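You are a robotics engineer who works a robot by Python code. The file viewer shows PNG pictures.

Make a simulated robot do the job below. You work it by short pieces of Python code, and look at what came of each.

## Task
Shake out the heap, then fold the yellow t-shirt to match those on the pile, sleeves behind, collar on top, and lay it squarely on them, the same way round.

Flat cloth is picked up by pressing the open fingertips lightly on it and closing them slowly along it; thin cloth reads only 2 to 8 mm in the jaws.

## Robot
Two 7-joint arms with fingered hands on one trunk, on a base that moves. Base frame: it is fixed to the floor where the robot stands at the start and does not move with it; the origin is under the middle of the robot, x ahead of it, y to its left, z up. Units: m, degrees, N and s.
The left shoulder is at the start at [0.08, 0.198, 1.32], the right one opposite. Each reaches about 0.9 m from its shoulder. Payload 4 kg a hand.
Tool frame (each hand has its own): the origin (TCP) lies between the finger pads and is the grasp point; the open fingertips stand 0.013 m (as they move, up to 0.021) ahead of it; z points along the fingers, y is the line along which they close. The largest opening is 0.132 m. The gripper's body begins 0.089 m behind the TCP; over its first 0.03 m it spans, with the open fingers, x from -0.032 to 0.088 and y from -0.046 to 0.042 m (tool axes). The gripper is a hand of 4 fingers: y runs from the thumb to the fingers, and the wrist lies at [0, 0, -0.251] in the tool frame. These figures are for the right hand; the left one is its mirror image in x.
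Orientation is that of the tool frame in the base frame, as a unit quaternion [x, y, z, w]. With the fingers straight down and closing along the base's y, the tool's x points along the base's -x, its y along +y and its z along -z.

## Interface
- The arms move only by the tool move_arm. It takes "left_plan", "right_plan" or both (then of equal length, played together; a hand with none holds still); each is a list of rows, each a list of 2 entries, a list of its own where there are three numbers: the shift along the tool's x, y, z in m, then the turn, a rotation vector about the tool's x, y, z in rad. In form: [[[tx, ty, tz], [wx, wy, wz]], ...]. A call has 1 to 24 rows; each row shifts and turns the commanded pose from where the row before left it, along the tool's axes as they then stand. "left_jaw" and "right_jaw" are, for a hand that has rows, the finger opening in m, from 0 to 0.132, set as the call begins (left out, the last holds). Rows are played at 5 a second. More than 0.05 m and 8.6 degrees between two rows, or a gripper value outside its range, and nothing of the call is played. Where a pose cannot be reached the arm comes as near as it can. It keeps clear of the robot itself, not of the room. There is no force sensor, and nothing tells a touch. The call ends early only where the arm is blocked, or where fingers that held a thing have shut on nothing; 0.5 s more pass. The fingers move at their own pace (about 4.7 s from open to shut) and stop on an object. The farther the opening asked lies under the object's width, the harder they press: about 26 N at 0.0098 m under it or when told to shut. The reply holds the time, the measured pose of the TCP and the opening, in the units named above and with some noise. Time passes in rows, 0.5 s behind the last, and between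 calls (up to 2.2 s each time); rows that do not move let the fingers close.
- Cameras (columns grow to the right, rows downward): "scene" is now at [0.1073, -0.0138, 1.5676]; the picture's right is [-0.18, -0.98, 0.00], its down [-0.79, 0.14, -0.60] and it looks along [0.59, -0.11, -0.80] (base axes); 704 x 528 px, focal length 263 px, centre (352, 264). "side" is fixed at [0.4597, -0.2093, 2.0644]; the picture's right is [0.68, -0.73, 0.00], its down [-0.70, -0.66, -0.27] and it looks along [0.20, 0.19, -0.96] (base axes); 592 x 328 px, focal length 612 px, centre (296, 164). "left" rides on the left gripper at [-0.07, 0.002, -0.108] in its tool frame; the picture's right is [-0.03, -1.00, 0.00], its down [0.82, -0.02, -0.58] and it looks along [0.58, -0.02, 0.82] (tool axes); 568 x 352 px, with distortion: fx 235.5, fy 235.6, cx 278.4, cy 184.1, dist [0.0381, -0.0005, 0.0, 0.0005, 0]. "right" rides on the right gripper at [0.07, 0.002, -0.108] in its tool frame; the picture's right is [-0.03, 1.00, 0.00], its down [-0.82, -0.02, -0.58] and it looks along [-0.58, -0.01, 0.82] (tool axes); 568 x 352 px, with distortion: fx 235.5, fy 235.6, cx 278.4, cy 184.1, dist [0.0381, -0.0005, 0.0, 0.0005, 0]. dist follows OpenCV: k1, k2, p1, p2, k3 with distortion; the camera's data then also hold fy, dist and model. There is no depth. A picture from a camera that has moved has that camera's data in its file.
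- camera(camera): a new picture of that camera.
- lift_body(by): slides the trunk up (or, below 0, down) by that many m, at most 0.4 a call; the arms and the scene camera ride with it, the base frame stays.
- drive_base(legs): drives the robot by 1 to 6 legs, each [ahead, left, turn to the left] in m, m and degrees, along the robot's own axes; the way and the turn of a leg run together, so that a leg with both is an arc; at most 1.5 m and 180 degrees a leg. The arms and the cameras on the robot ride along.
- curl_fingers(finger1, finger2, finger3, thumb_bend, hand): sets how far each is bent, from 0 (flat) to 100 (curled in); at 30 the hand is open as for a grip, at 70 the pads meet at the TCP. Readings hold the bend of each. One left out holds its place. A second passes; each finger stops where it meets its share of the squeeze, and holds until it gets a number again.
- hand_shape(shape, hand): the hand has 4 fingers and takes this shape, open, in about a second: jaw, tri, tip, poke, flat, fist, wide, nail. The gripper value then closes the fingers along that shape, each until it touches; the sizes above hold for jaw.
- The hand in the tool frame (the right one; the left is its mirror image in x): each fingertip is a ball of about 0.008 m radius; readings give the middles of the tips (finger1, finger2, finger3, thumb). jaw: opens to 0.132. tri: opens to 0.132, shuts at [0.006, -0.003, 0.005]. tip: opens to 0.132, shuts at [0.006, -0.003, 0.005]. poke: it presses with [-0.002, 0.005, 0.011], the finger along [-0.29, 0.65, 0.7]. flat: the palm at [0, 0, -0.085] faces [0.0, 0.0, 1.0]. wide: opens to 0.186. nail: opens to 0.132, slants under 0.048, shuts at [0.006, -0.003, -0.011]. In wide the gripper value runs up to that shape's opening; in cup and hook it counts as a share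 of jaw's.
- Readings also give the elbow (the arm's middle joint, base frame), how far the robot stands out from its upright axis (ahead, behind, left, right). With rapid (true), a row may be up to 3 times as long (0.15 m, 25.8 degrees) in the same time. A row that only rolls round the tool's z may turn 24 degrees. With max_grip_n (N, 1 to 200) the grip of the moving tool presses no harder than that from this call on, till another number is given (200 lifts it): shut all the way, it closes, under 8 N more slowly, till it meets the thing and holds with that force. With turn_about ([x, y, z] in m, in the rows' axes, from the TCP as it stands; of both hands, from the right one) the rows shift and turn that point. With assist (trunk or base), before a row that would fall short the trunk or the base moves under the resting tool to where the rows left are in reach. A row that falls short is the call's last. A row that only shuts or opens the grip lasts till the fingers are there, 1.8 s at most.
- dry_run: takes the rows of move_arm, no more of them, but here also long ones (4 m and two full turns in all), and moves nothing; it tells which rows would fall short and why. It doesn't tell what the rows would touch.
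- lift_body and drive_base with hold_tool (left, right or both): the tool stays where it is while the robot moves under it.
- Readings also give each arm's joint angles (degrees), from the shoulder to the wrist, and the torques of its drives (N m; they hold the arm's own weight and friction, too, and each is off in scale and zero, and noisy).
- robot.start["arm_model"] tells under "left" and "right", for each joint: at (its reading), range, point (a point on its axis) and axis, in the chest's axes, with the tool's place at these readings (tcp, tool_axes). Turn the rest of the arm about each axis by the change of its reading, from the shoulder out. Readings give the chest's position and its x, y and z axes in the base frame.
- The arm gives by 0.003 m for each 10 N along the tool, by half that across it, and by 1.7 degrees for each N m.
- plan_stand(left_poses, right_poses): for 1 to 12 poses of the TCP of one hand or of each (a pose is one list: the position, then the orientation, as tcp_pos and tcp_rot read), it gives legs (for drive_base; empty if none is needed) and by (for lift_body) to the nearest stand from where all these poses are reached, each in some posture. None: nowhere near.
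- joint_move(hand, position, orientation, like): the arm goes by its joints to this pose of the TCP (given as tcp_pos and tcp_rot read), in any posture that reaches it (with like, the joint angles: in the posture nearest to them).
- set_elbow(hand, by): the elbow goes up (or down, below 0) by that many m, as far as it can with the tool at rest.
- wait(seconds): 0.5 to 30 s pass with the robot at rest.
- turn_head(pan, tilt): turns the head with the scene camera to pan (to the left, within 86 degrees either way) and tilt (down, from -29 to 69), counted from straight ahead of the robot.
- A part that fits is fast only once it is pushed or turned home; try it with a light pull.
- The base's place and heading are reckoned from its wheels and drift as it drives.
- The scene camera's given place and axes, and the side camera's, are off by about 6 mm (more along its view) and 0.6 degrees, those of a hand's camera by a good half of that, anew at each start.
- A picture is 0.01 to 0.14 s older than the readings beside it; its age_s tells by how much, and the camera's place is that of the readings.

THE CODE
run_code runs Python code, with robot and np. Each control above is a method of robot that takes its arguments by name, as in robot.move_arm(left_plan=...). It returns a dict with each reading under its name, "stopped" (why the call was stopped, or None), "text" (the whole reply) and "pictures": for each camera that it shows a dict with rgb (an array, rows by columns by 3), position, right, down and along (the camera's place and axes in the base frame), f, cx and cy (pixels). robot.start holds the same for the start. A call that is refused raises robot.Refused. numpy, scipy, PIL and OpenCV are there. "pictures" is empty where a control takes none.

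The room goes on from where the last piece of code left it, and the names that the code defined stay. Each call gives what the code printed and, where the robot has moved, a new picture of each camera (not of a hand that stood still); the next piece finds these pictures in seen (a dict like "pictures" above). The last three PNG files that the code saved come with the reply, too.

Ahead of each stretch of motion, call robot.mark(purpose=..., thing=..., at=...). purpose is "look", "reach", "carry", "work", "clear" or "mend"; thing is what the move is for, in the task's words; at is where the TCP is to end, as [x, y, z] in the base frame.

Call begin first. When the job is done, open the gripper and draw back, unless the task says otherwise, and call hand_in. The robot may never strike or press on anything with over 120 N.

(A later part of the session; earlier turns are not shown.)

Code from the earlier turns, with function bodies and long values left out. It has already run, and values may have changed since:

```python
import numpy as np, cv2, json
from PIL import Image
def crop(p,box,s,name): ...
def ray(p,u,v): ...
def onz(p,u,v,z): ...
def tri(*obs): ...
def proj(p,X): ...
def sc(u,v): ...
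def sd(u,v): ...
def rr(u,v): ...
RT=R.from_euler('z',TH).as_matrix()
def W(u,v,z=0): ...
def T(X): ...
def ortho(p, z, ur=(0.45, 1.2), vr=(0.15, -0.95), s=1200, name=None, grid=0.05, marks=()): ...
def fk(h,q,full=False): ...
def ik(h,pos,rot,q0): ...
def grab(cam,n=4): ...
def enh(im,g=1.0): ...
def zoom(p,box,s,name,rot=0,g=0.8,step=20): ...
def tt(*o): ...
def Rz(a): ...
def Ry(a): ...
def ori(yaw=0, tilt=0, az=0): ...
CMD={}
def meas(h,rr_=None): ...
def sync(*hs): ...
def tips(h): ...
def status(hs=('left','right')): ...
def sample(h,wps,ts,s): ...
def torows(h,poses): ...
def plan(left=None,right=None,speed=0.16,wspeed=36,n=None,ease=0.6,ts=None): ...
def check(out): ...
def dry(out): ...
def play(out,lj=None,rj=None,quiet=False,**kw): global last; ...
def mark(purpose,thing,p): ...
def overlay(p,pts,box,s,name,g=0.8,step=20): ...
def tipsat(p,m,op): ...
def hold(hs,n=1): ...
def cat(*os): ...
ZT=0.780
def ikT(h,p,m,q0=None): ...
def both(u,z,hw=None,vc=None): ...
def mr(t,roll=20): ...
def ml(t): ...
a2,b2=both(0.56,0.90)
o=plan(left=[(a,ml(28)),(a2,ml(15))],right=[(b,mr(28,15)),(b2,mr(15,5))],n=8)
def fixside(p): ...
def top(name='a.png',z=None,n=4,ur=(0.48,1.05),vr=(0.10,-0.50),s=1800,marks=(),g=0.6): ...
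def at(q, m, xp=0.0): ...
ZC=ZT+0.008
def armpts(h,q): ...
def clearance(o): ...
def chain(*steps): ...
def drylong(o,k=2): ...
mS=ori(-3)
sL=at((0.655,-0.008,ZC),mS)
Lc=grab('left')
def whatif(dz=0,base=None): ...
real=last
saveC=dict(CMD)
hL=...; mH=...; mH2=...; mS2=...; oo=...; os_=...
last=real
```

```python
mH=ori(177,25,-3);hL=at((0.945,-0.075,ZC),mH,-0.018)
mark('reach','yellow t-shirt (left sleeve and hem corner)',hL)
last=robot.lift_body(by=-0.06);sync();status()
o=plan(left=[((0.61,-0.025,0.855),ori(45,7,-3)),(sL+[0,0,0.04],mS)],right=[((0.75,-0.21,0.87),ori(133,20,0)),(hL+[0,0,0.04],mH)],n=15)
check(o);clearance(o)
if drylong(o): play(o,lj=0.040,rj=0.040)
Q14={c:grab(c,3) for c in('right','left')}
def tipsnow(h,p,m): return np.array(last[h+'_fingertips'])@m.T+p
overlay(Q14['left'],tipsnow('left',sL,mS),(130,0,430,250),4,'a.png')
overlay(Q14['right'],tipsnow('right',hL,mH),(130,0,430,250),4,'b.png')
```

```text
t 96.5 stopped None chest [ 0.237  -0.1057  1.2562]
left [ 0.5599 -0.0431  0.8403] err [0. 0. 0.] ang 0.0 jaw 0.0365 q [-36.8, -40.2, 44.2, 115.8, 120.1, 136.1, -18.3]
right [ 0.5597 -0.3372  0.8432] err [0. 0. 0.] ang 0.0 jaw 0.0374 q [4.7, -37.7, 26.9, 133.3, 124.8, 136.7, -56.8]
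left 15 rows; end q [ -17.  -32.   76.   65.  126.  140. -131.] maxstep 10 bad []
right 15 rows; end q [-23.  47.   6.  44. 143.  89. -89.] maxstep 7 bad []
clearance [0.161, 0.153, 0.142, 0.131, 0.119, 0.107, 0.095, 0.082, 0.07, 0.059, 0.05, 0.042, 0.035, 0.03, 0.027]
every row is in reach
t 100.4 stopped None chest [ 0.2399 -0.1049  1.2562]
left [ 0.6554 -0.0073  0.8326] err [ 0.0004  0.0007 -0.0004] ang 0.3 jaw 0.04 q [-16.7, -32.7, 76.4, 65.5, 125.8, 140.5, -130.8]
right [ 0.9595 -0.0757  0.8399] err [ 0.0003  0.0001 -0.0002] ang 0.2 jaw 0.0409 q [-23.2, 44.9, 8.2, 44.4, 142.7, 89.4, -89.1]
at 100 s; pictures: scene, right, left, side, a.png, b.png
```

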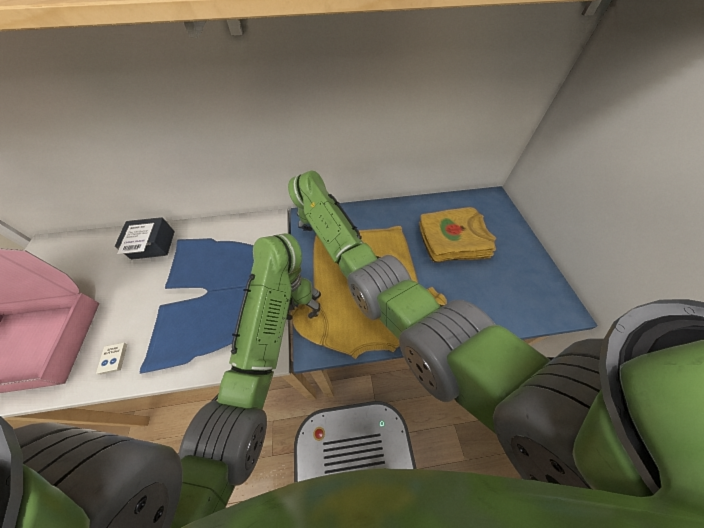

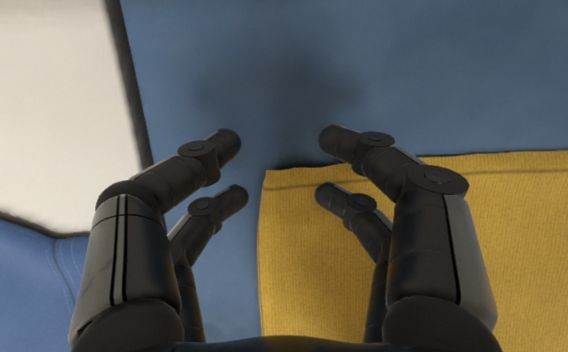

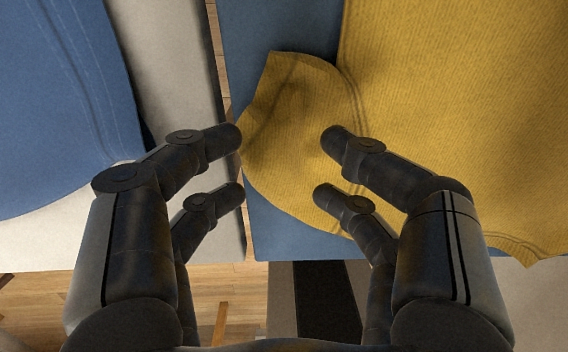

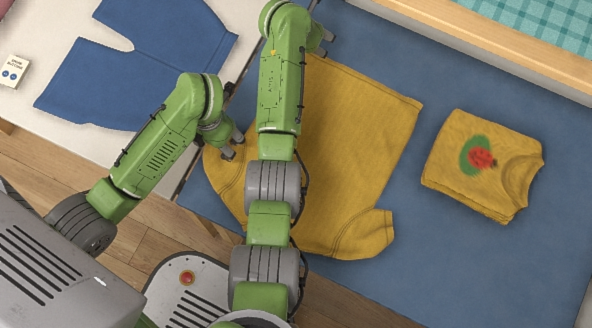

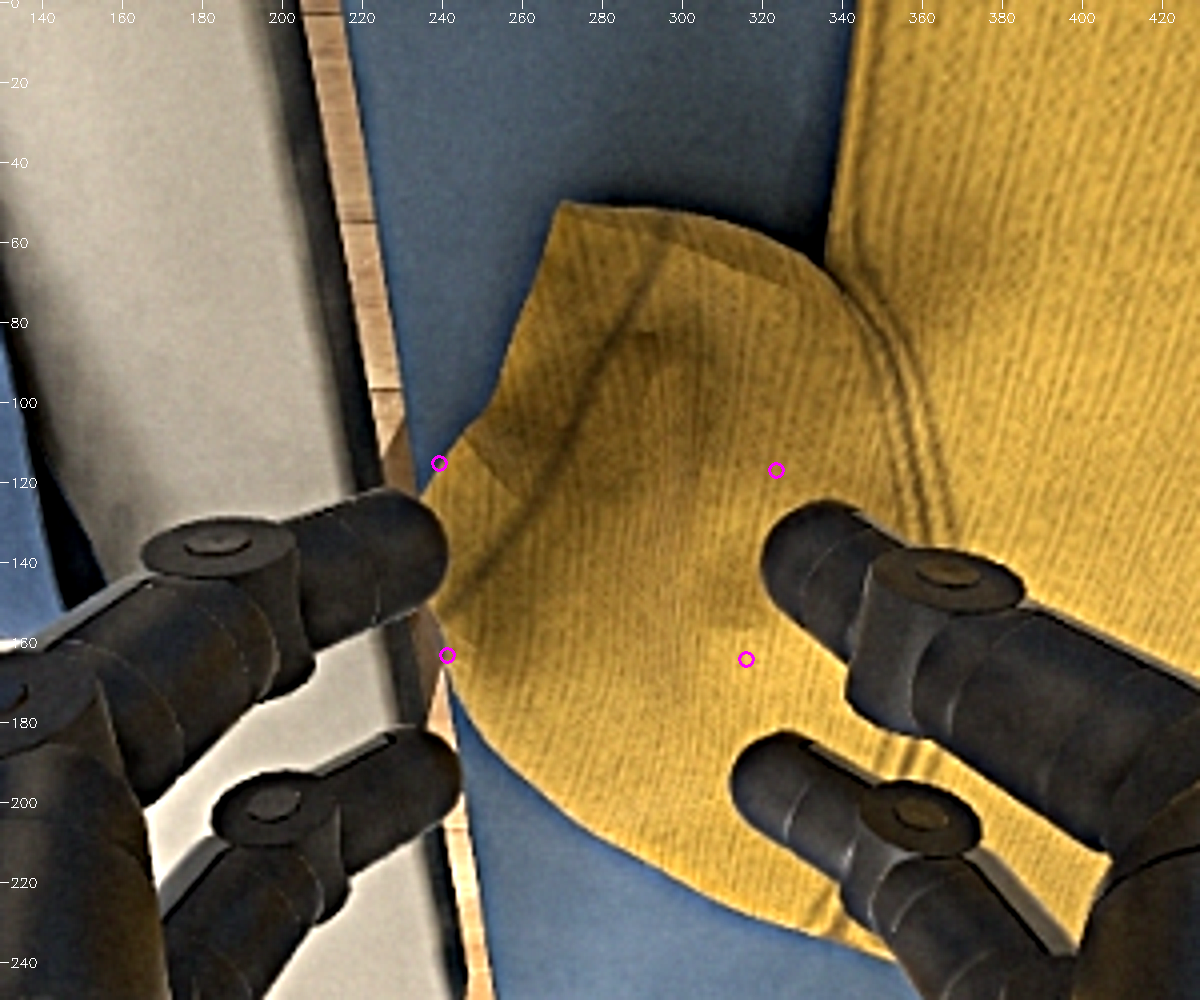

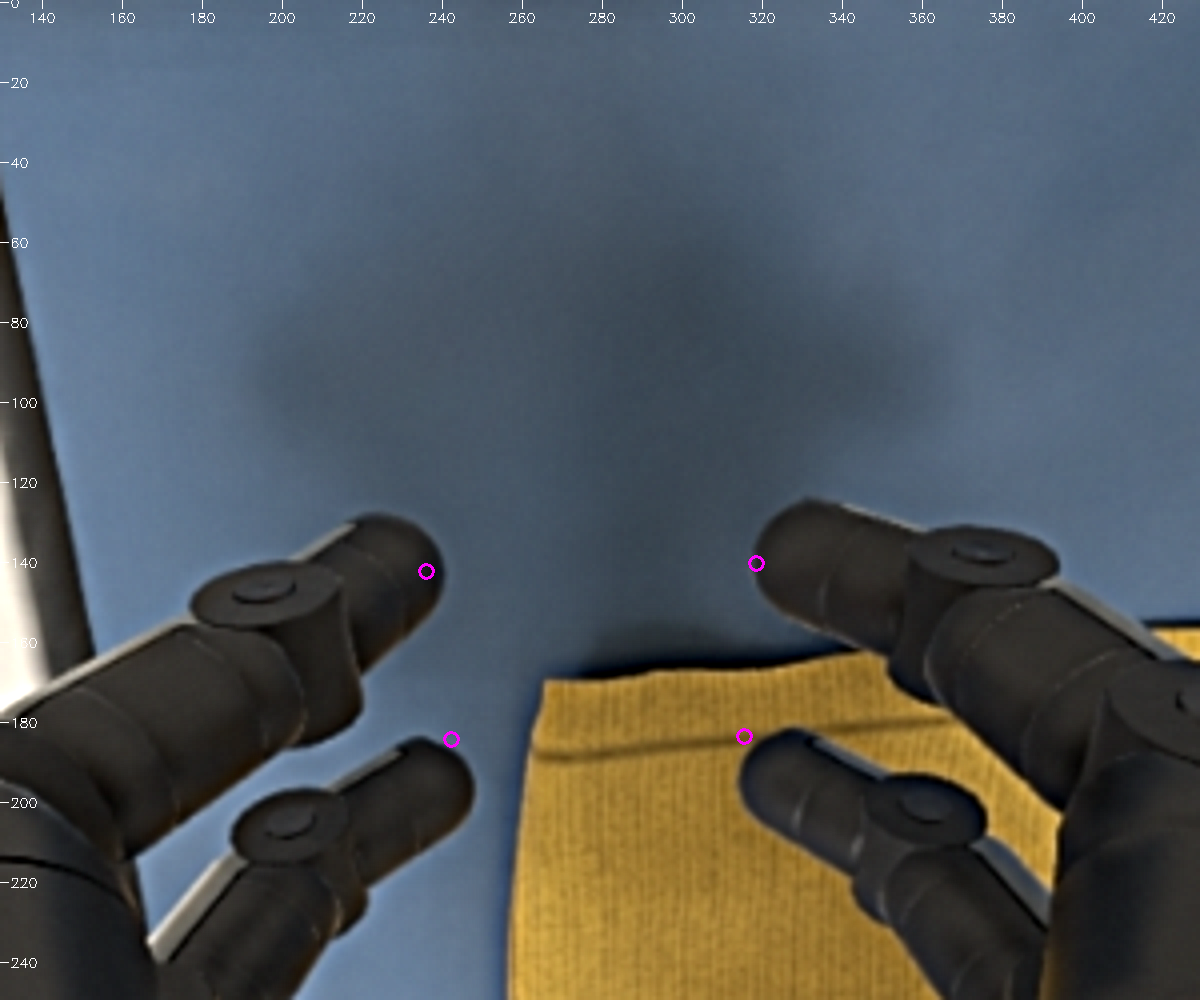

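```python
sL=at((0.652,-0.011,ZC-0.0005),mS);hL=at((0.934,-0.077,ZC-0.0005),mH,-0.018)
play(plan(left=[(sL,mS)],right=[(hL,mH)],n=4,ease=1.0))
print(tips('left'),tips('right'))
play(hold(['left','right'],2),lj=0.0,rj=0.0)
print(tips('left'),tips('right'),last['left_bend'],last['right_bend'])
Q15={c:grab(c,2) for c in('right','left')}
zoom(Q15['left'],(130,20,430,270),4,'a.png');zoom(Q15['right'],(130,60,430,310),4,'b.png')
```

```text
t 101.7 stopped None chest [ 0.2379 -0.105   1.2565]
left [ 0.6528 -0.0112  0.7959] err [ 0.0008 -0.0002  0.0034] ang 0.3 jaw 0.0403 q [-17.3, -30.4, 68.3, 67.5, 131.1, 133.0, -124.9]
right [ 0.948  -0.0776  0.8029] err [-0.0002  0.0001  0.0033] ang 0.3 jaw 0.0412 q [-23.5, 43.0, 6.0, 44.2, 144.3, 83.9, -85.8]
[[ 0.6719  0.0154  0.7903]
 [ 0.6357  0.0182  0.7903]
 [ 0.6335 -0.0375  0.791 ]
 [ 0.6697 -0.0399  0.7914]] [[ 0.9649 -0.1066  0.8062]
 [ 0.9323 -0.1051  0.7914]
 [ 0.9355 -0.0485  0.7899]
 [ 0.9676 -0.0502  0.8064]]
t 107.0 stopped None chest [ 0.2378 -0.105   1.2563]
left [ 0.6527 -0.0115  0.796 ] err [ 0.0007 -0.0005  0.0035] ang 0.4 jaw 0.0 q [-17.3, -30.4, 68.3, 67.6, 131.2, 132.9, -124.8]
right [ 0.9483 -0.0768  0.8033] err [0.0001 0.001  0.0037] ang 0.4 jaw 0.0 q [-23.5, 43.3, 5.9, 43.9, 144.5, 83.8, -85.8]
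[[ 0.6702 -0.0046  0.791 ]
 [ 0.6357 -0.0032  0.7909]
 [ 0.6348 -0.0183  0.7906]
 [ 0.6701 -0.0206  0.7907]] [[ 0.9675 -0.0847  0.8048]
 [ 0.9336 -0.0861  0.7915]
 [ 0.9353 -0.0706  0.7898]
 [ 0.9681 -0.0755  0.8062]] [70.0, 70.0, 70.0, 70.0] [70.0, 69.0, 71.0, 70.0]
at 108 s; pictures: scene, right, left, side, a.png, b.png
```

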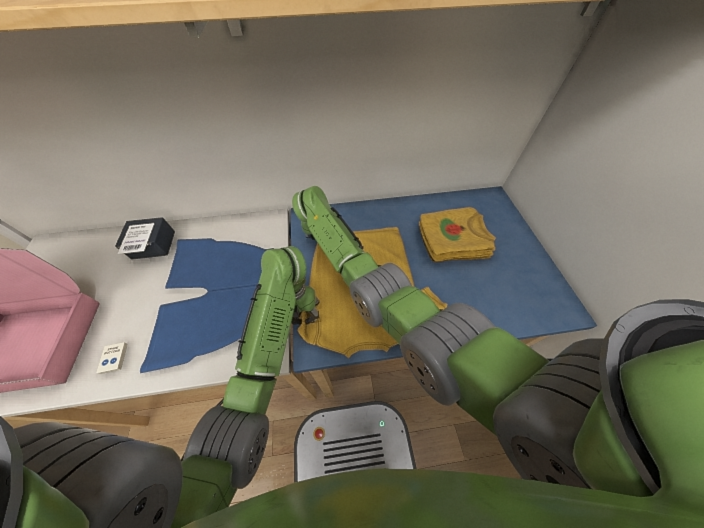

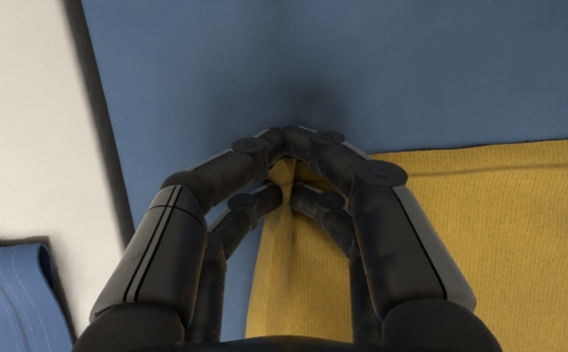

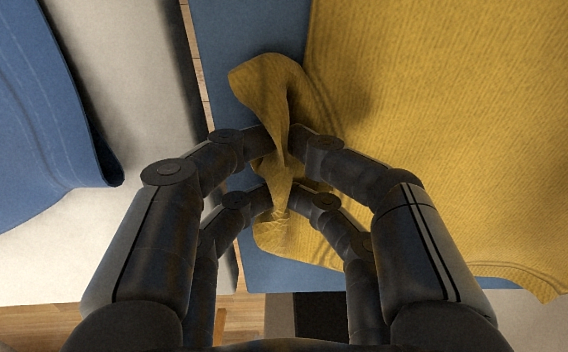

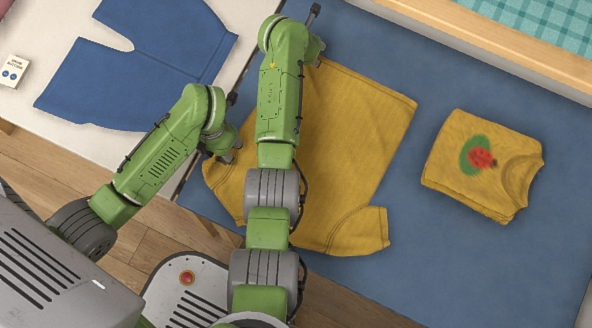

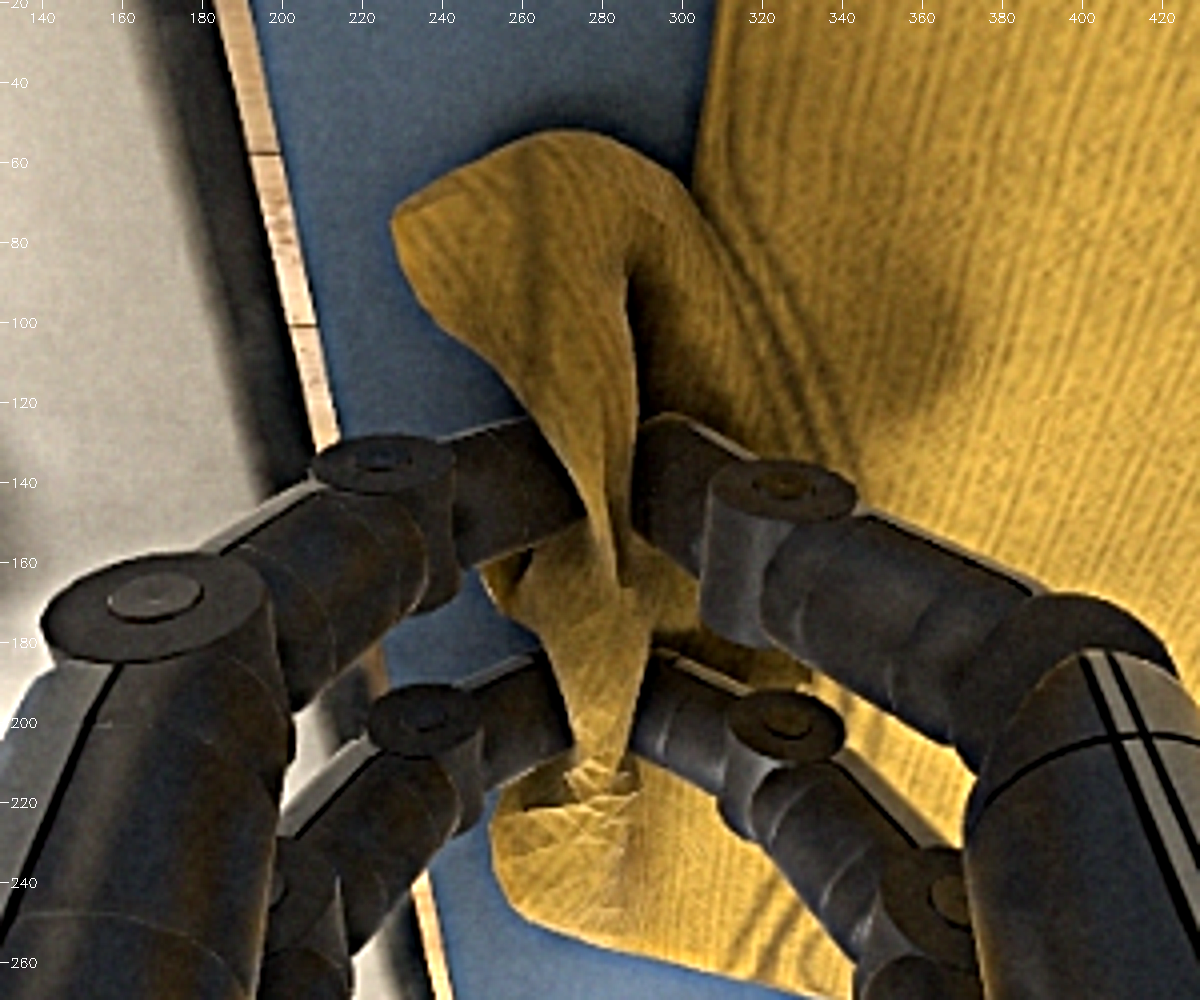

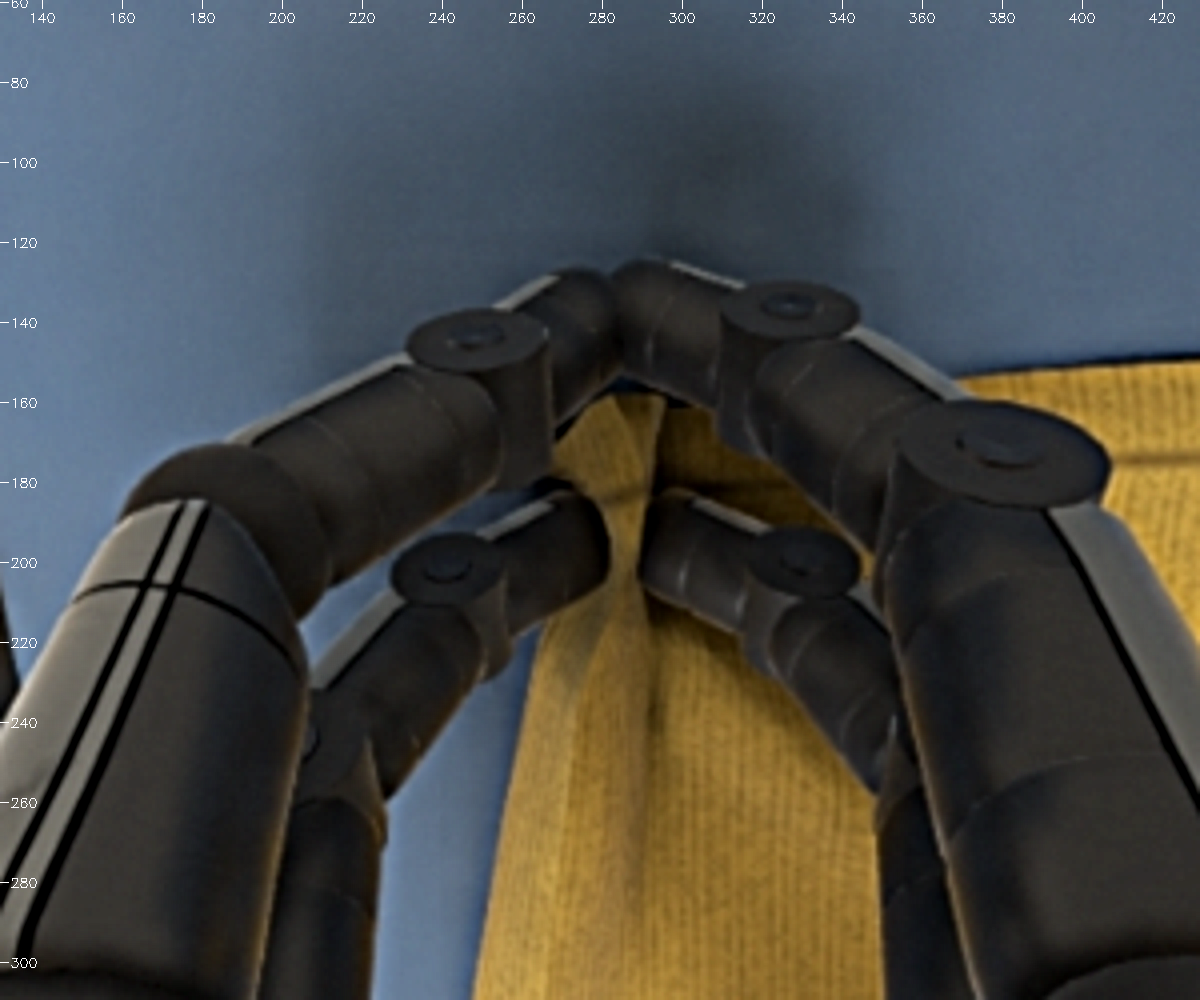

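```python
D2=top('a.png')
ortho(Q15['left'],ZT+0.004,ur=(0.50,0.80),vr=(0.05,-0.30),s=3000,name='b.png',grid=0.025)
ortho(Q15['right'],ZT+0.004,ur=(0.75,1.0),vr=(0.0,-0.35),s=3000,name='c.png',grid=0.025);
```

```text
at 110 s; pictures: a.png, b.png, c.png
```

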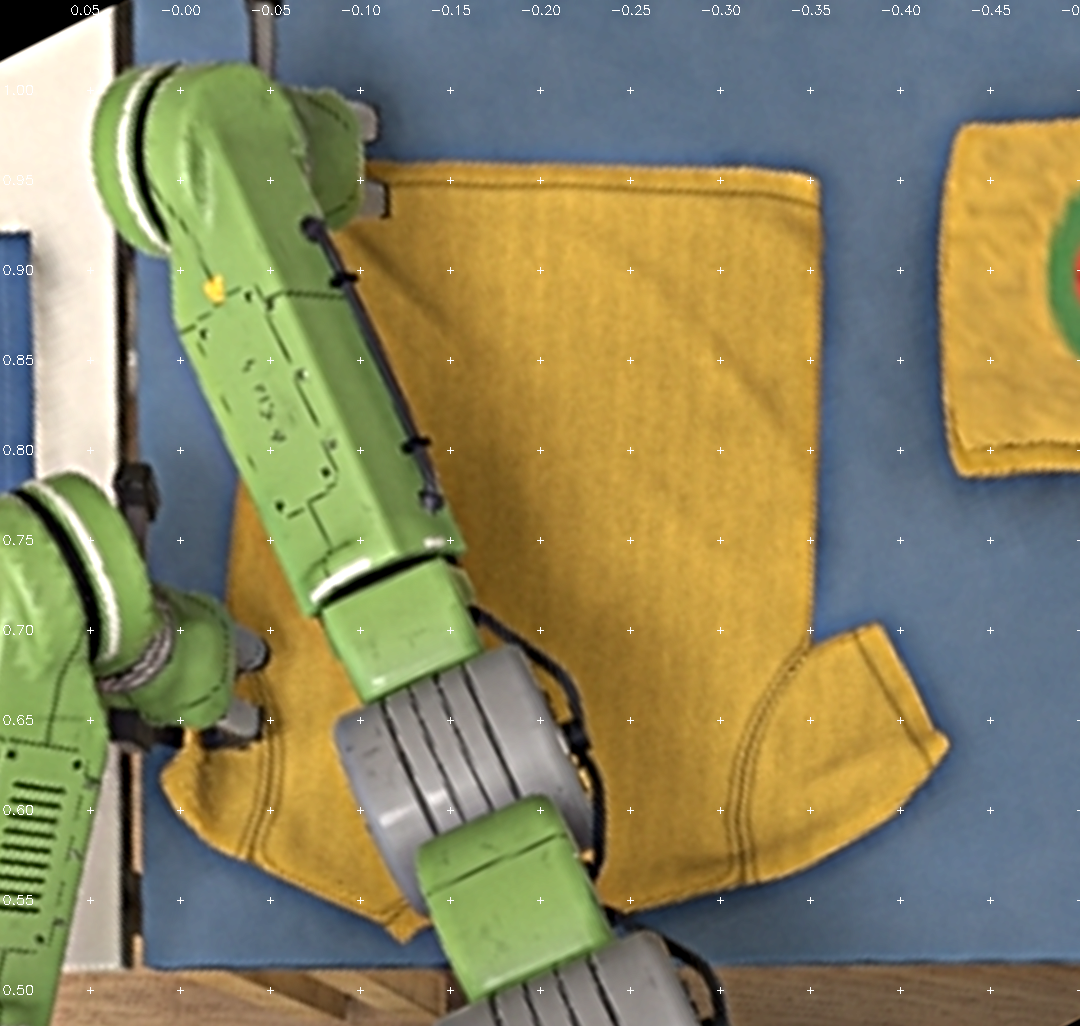

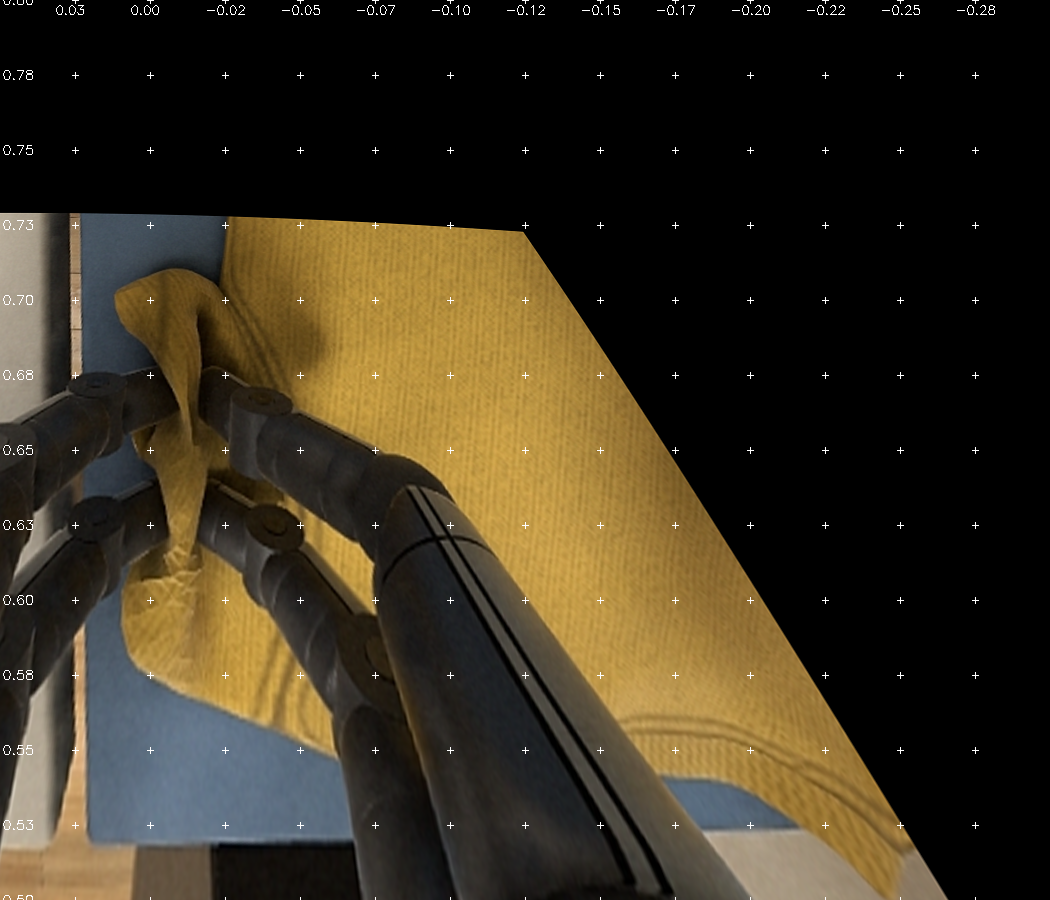

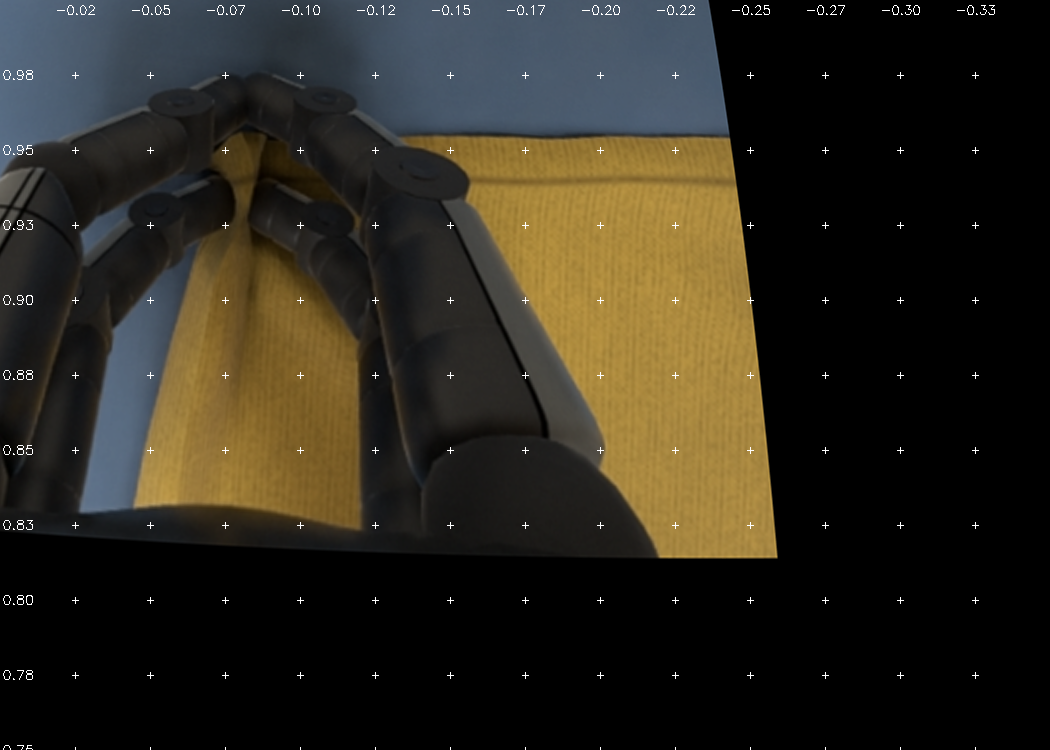

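```python
def arcpose(q,m,xp=0.0): return (at(q,m,xp),m)
azS=-42
oL=[arcpose((0.651,-0.035,ZC+0.047),ori(-3,8,azS)),arcpose((0.648,-0.096,ZC+0.076),ori(-3,19,azS)),arcpose((0.645,-0.150,ZC+0.055),ori(-3,27,azS)),arcpose((0.644,-0.175,ZC+0.024),ori(-3,29,azS))]
oR=[arcpose((0.934,-0.088,ZC+0.024),ori(177,25,-3),-0.018),arcpose((0.933,-0.114,ZC+0.038),ori(177,25,-1),-0.018),arcpose((0.931,-0.136,ZC+0.028),ori(177,25,1),-0.018),arcpose((0.931,-0.145,ZC+0.016),ori(177,25,2),-0.018)]
o=plan(left=oL,right=oR,n=15);check(o);clearance(o)
if drylong(o):
    mark('work','yellow t-shirt (fold the left side in)',oL[-1][0]);play(o)
    Q16={c:grab(c,2) for c in('right','left')}
    D3=top('a.png')
    ortho(Q16['left'],ZT+0.008,ur=(0.50,0.80),vr=(0.0,-0.35),s=3000,name='b.png',grid=0.025)
    ortho(Q16['right'],ZT+0.008,ur=(0.75,1.0),vr=(0.0,-0.35),s=3000,name='c.png',grid=0.025)
```

```text
left 15 rows; end q [-38. -32.  50.  91. 152.  97. -84.] maxstep 6 bad []
right 15 rows; end q [-16.  33.  13.  55. 147.  91. -97.] maxstep 2 bad []
clearance [0.027, 0.03, 0.033, 0.034, 0.035, 0.033, 0.028, 0.023, 0.018, 0.013, 0.011, 0.01, 0.01, 0.011, 0.011]
every row is in reach
t 116.2 stopped None chest [ 0.2393 -0.1054  1.2562]
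left [ 0.6426 -0.1732  0.8166] err [0.0004 0.0002 0.0002] ang 0.4 jaw 0.0 q [-38.6, -31.2, 49.3, 92.4, 151.6, 97.9, -84.0]
right [ 0.9447 -0.1465  0.8158] err [-0.0005 -0.0004 -0.0003] ang 0.3 jaw 0.0 q [-16.1, 32.0, 13.6, 55.4, 147.0, 91.3, -97.9]
at 118 s; pictures: scene, right, left, side, a.png, b.png, c.png
```

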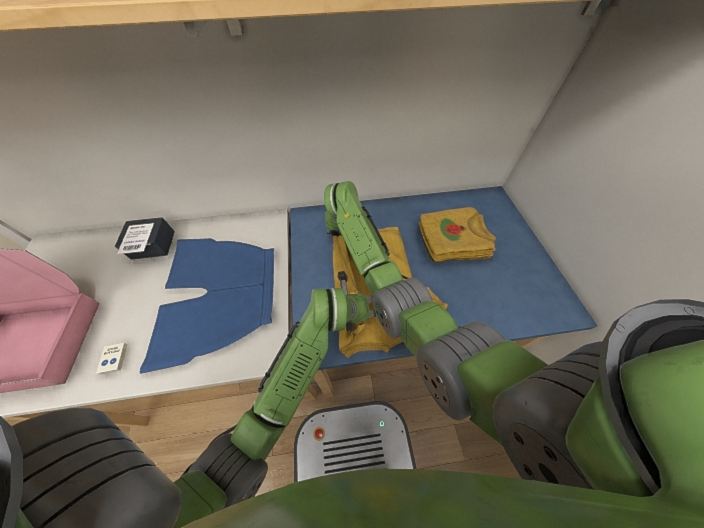

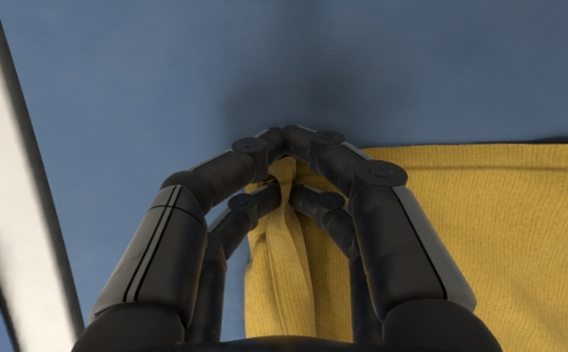

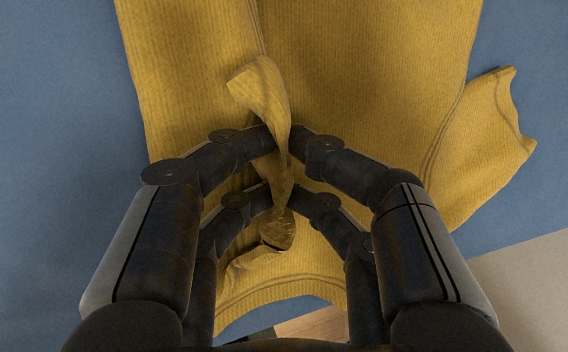

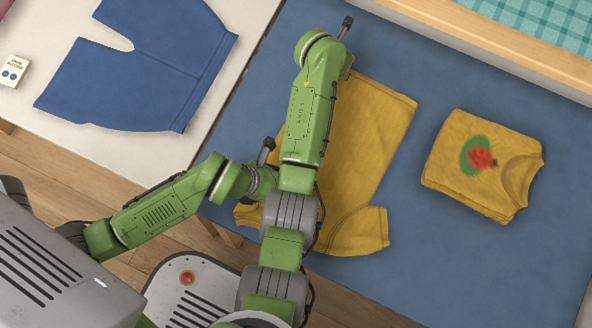

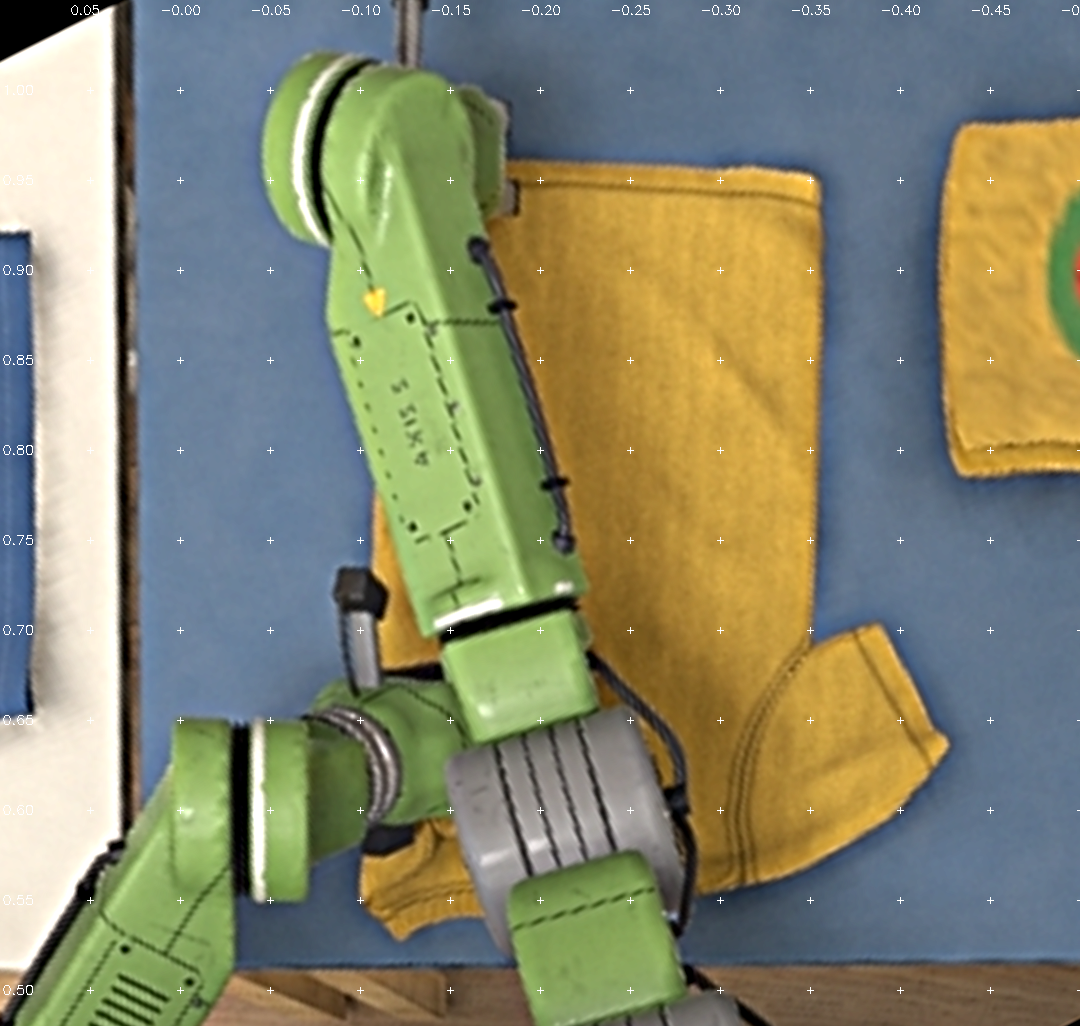

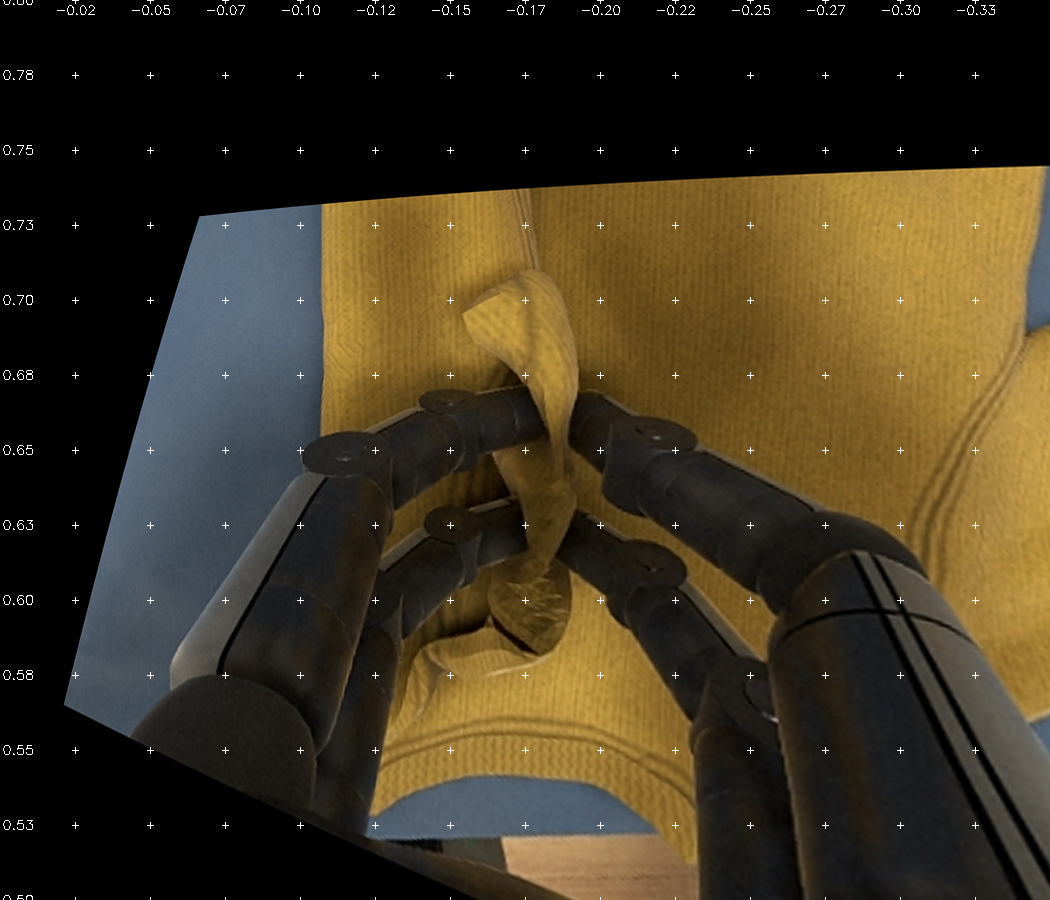

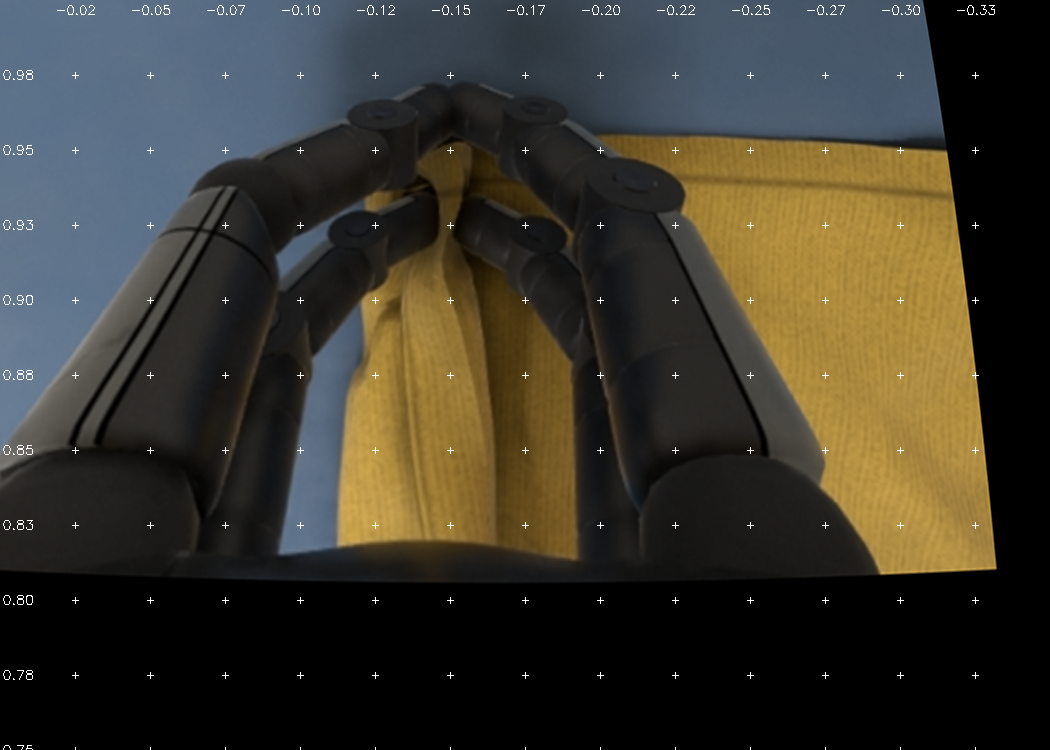

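```python
oL=[arcpose((0.645,-0.168,ZC+0.016),ori(-3,27,azS))];oR=[arcpose((0.931,-0.146,ZC+0.009),ori(177,25,2),-0.018)]
play(plan(left=oL,right=oR,n=2),quiet=True)
mark('clear','yellow t-shirt (left flap)',(0.80,-0.33,0.90))
play(hold(['left','right'],1),lj=0.03,rj=0.03,quiet=True)
pL,pR=CMD['left'][0],CMD['right'][0]
o=plan(left=[(pL+[-0.005,0.0,0.04],ori(-3,27,azS)),((0.63,-0.10,0.90),ori(-3,22,-30))],right=[(pR+[-0.003,-0.018,0.04],ori(177,25,0)),((0.82,-0.33,0.90),ori(177,14,-3))],n=11,ts=np.array([0,0.33,1]))
check(o);clearance(o)
if drylong(o):play(o)
D4=top('a.png')
Q17={c:grab(c,2) for c in('right','left','scene')}
zoom(Q17['scene'],(280,200,480,380),5,'b.png')
```

```text
left 11 rows; end q [ -32.  -42.   69.   96.  135.  126. -105.] maxstep 4 bad []
right 11 rows; end q [   3.    4.   46.   72.  126.  139. -144.] maxstep 7 bad []
clearance [0.013, 0.012, 0.011, 0.011, 0.014, 0.025, 0.042, 0.066, 0.092, 0.116, 0.133]
every row is in reach
t 125.9 stopped None chest [ 0.2383 -0.1061  1.2562]
left [ 0.6298 -0.0998  0.8995] err [-0.0002  0.0002 -0.0005] ang 0.3 jaw 0.0299 q [-32.1, -41.4, 68.4, 96.0, 134.9, 126.2, -105.8]
right [ 0.8195 -0.3299  0.8993] err [-0.0005  0.0001 -0.0007] ang 0.5 jaw 0.0296 q [3.5, 6.2, 41.8, 76.0, 125.4, 141.7, -145.4]
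at 126 s; pictures: scene, right, left, side, a.png, b.png
```

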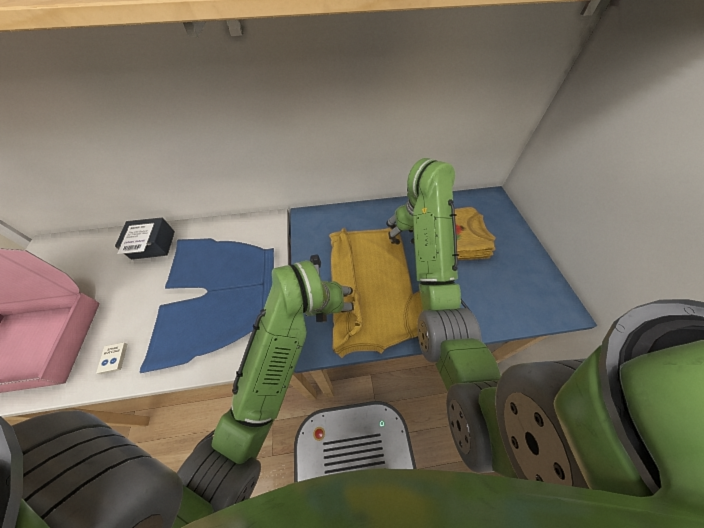

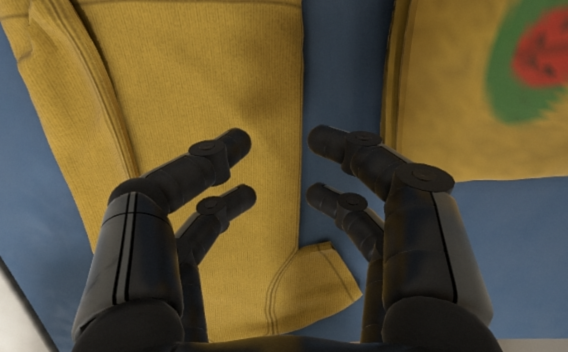

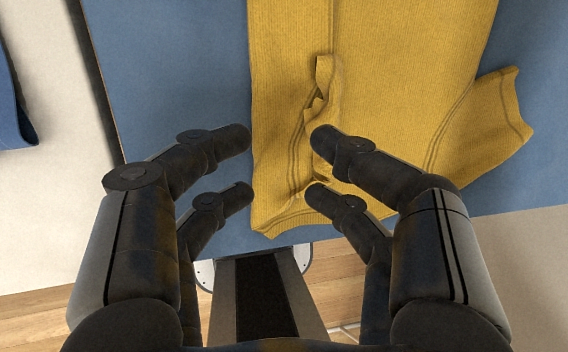

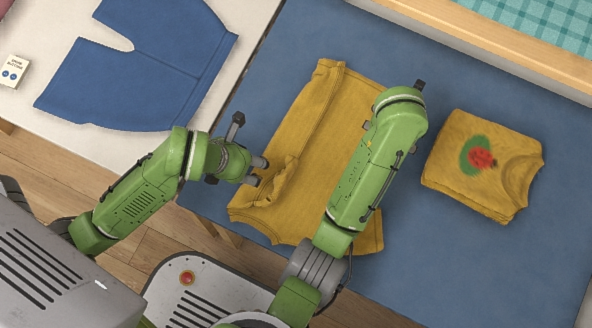

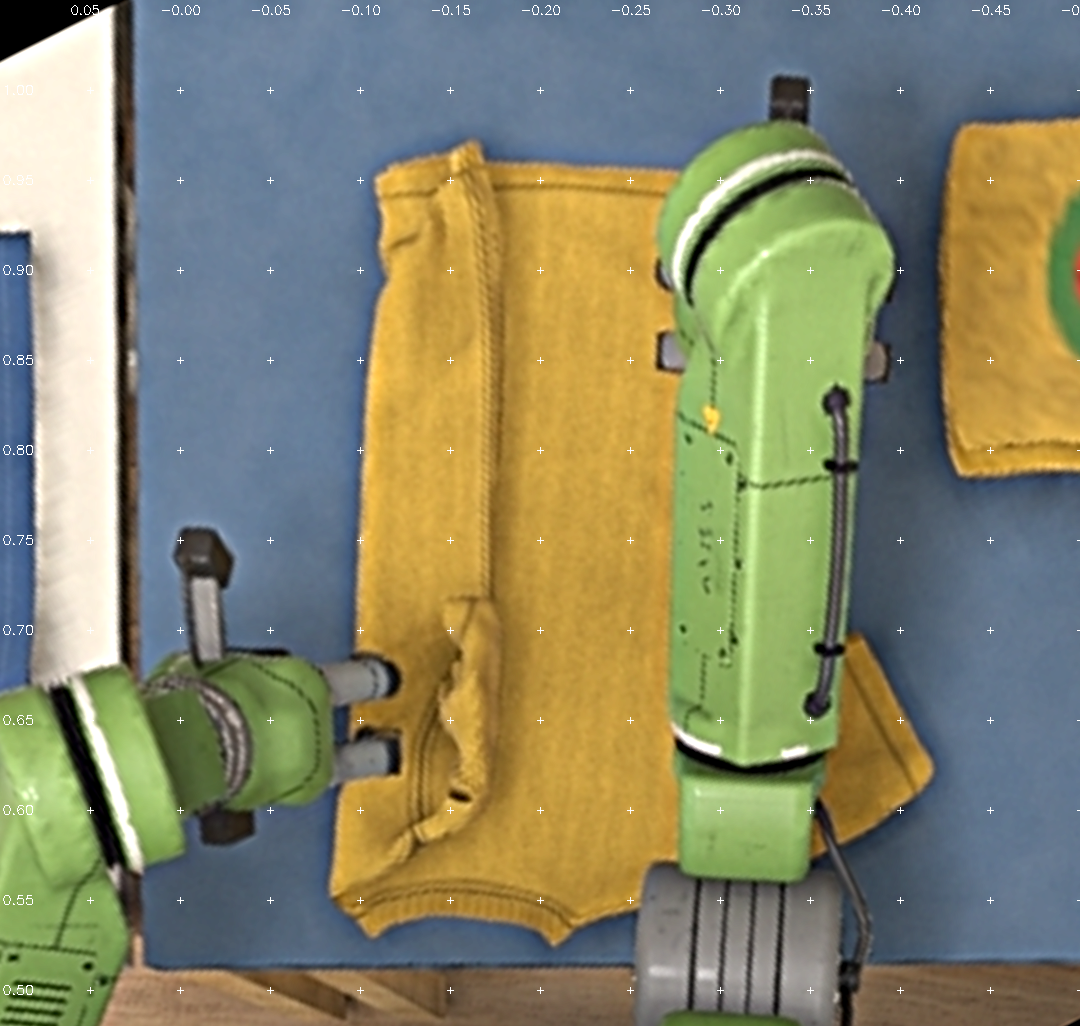

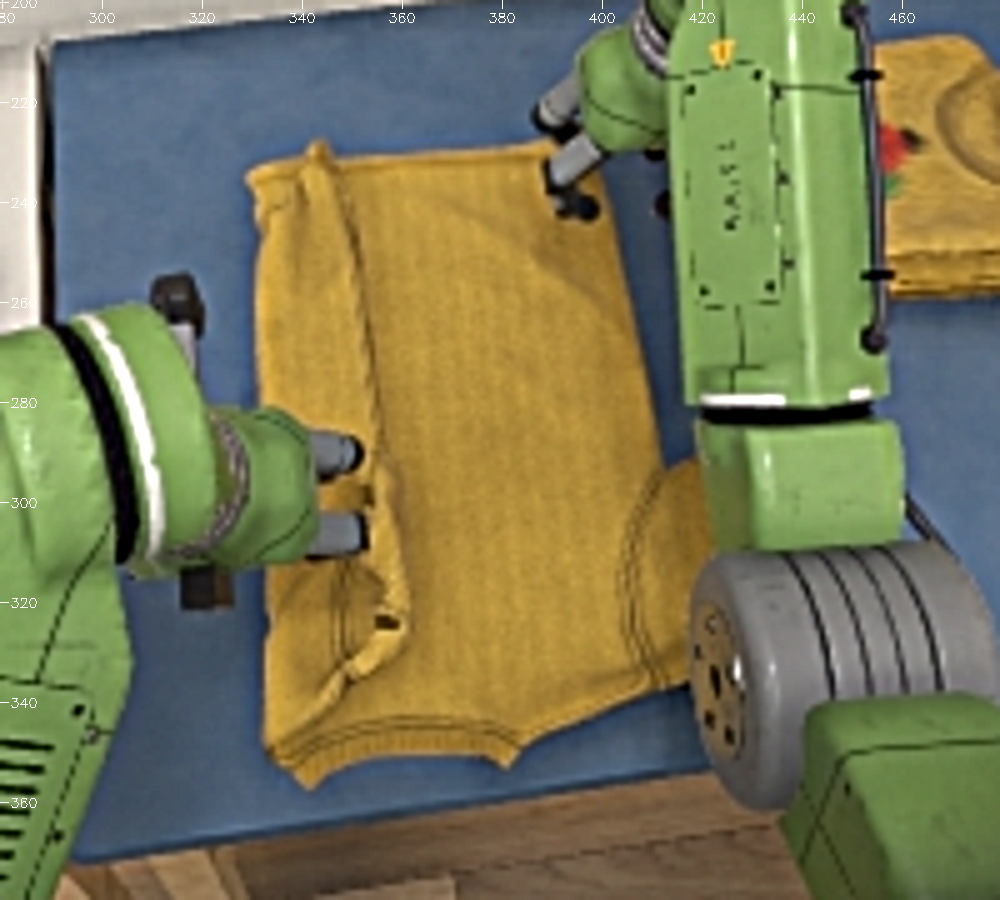

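```python
L,Rr=Q17['left'],Q17['right']
zoom(L,(220,20,420,260),4.5,'a.png')
ortho(L,ZT+0.006,ur=(0.50,0.85),vr=(-0.03,-0.45),s=2600,name='b.png',grid=0.025)
ortho(Rr,ZT+0.005,ur=(0.55,1.0),vr=(-0.05,-0.48),s=2400,name='c.png',grid=0.025);
print(tt((L,317,55),(D4,)+tuple(proj(D4,W(0.716,-0.148,0.785)))),tt((L,333,54),(D4,)+tuple(proj(D4,W(0.717,-0.173,0.785)))))
print(tt((L,320,177),(D4,)+tuple(proj(D4,W(0.608,-0.155,0.785)))))
```

```text
(array([ 0.708 , -0.1518,  0.8117]), [0.001, 0.001]) (array([ 0.7132, -0.1738,  0.7927]), [0.0017, 0.0017])
(array([ 0.6024, -0.1569,  0.8086]), [0.002, 0.002])
at 126 s; pictures: a.png, b.png, c.png
```

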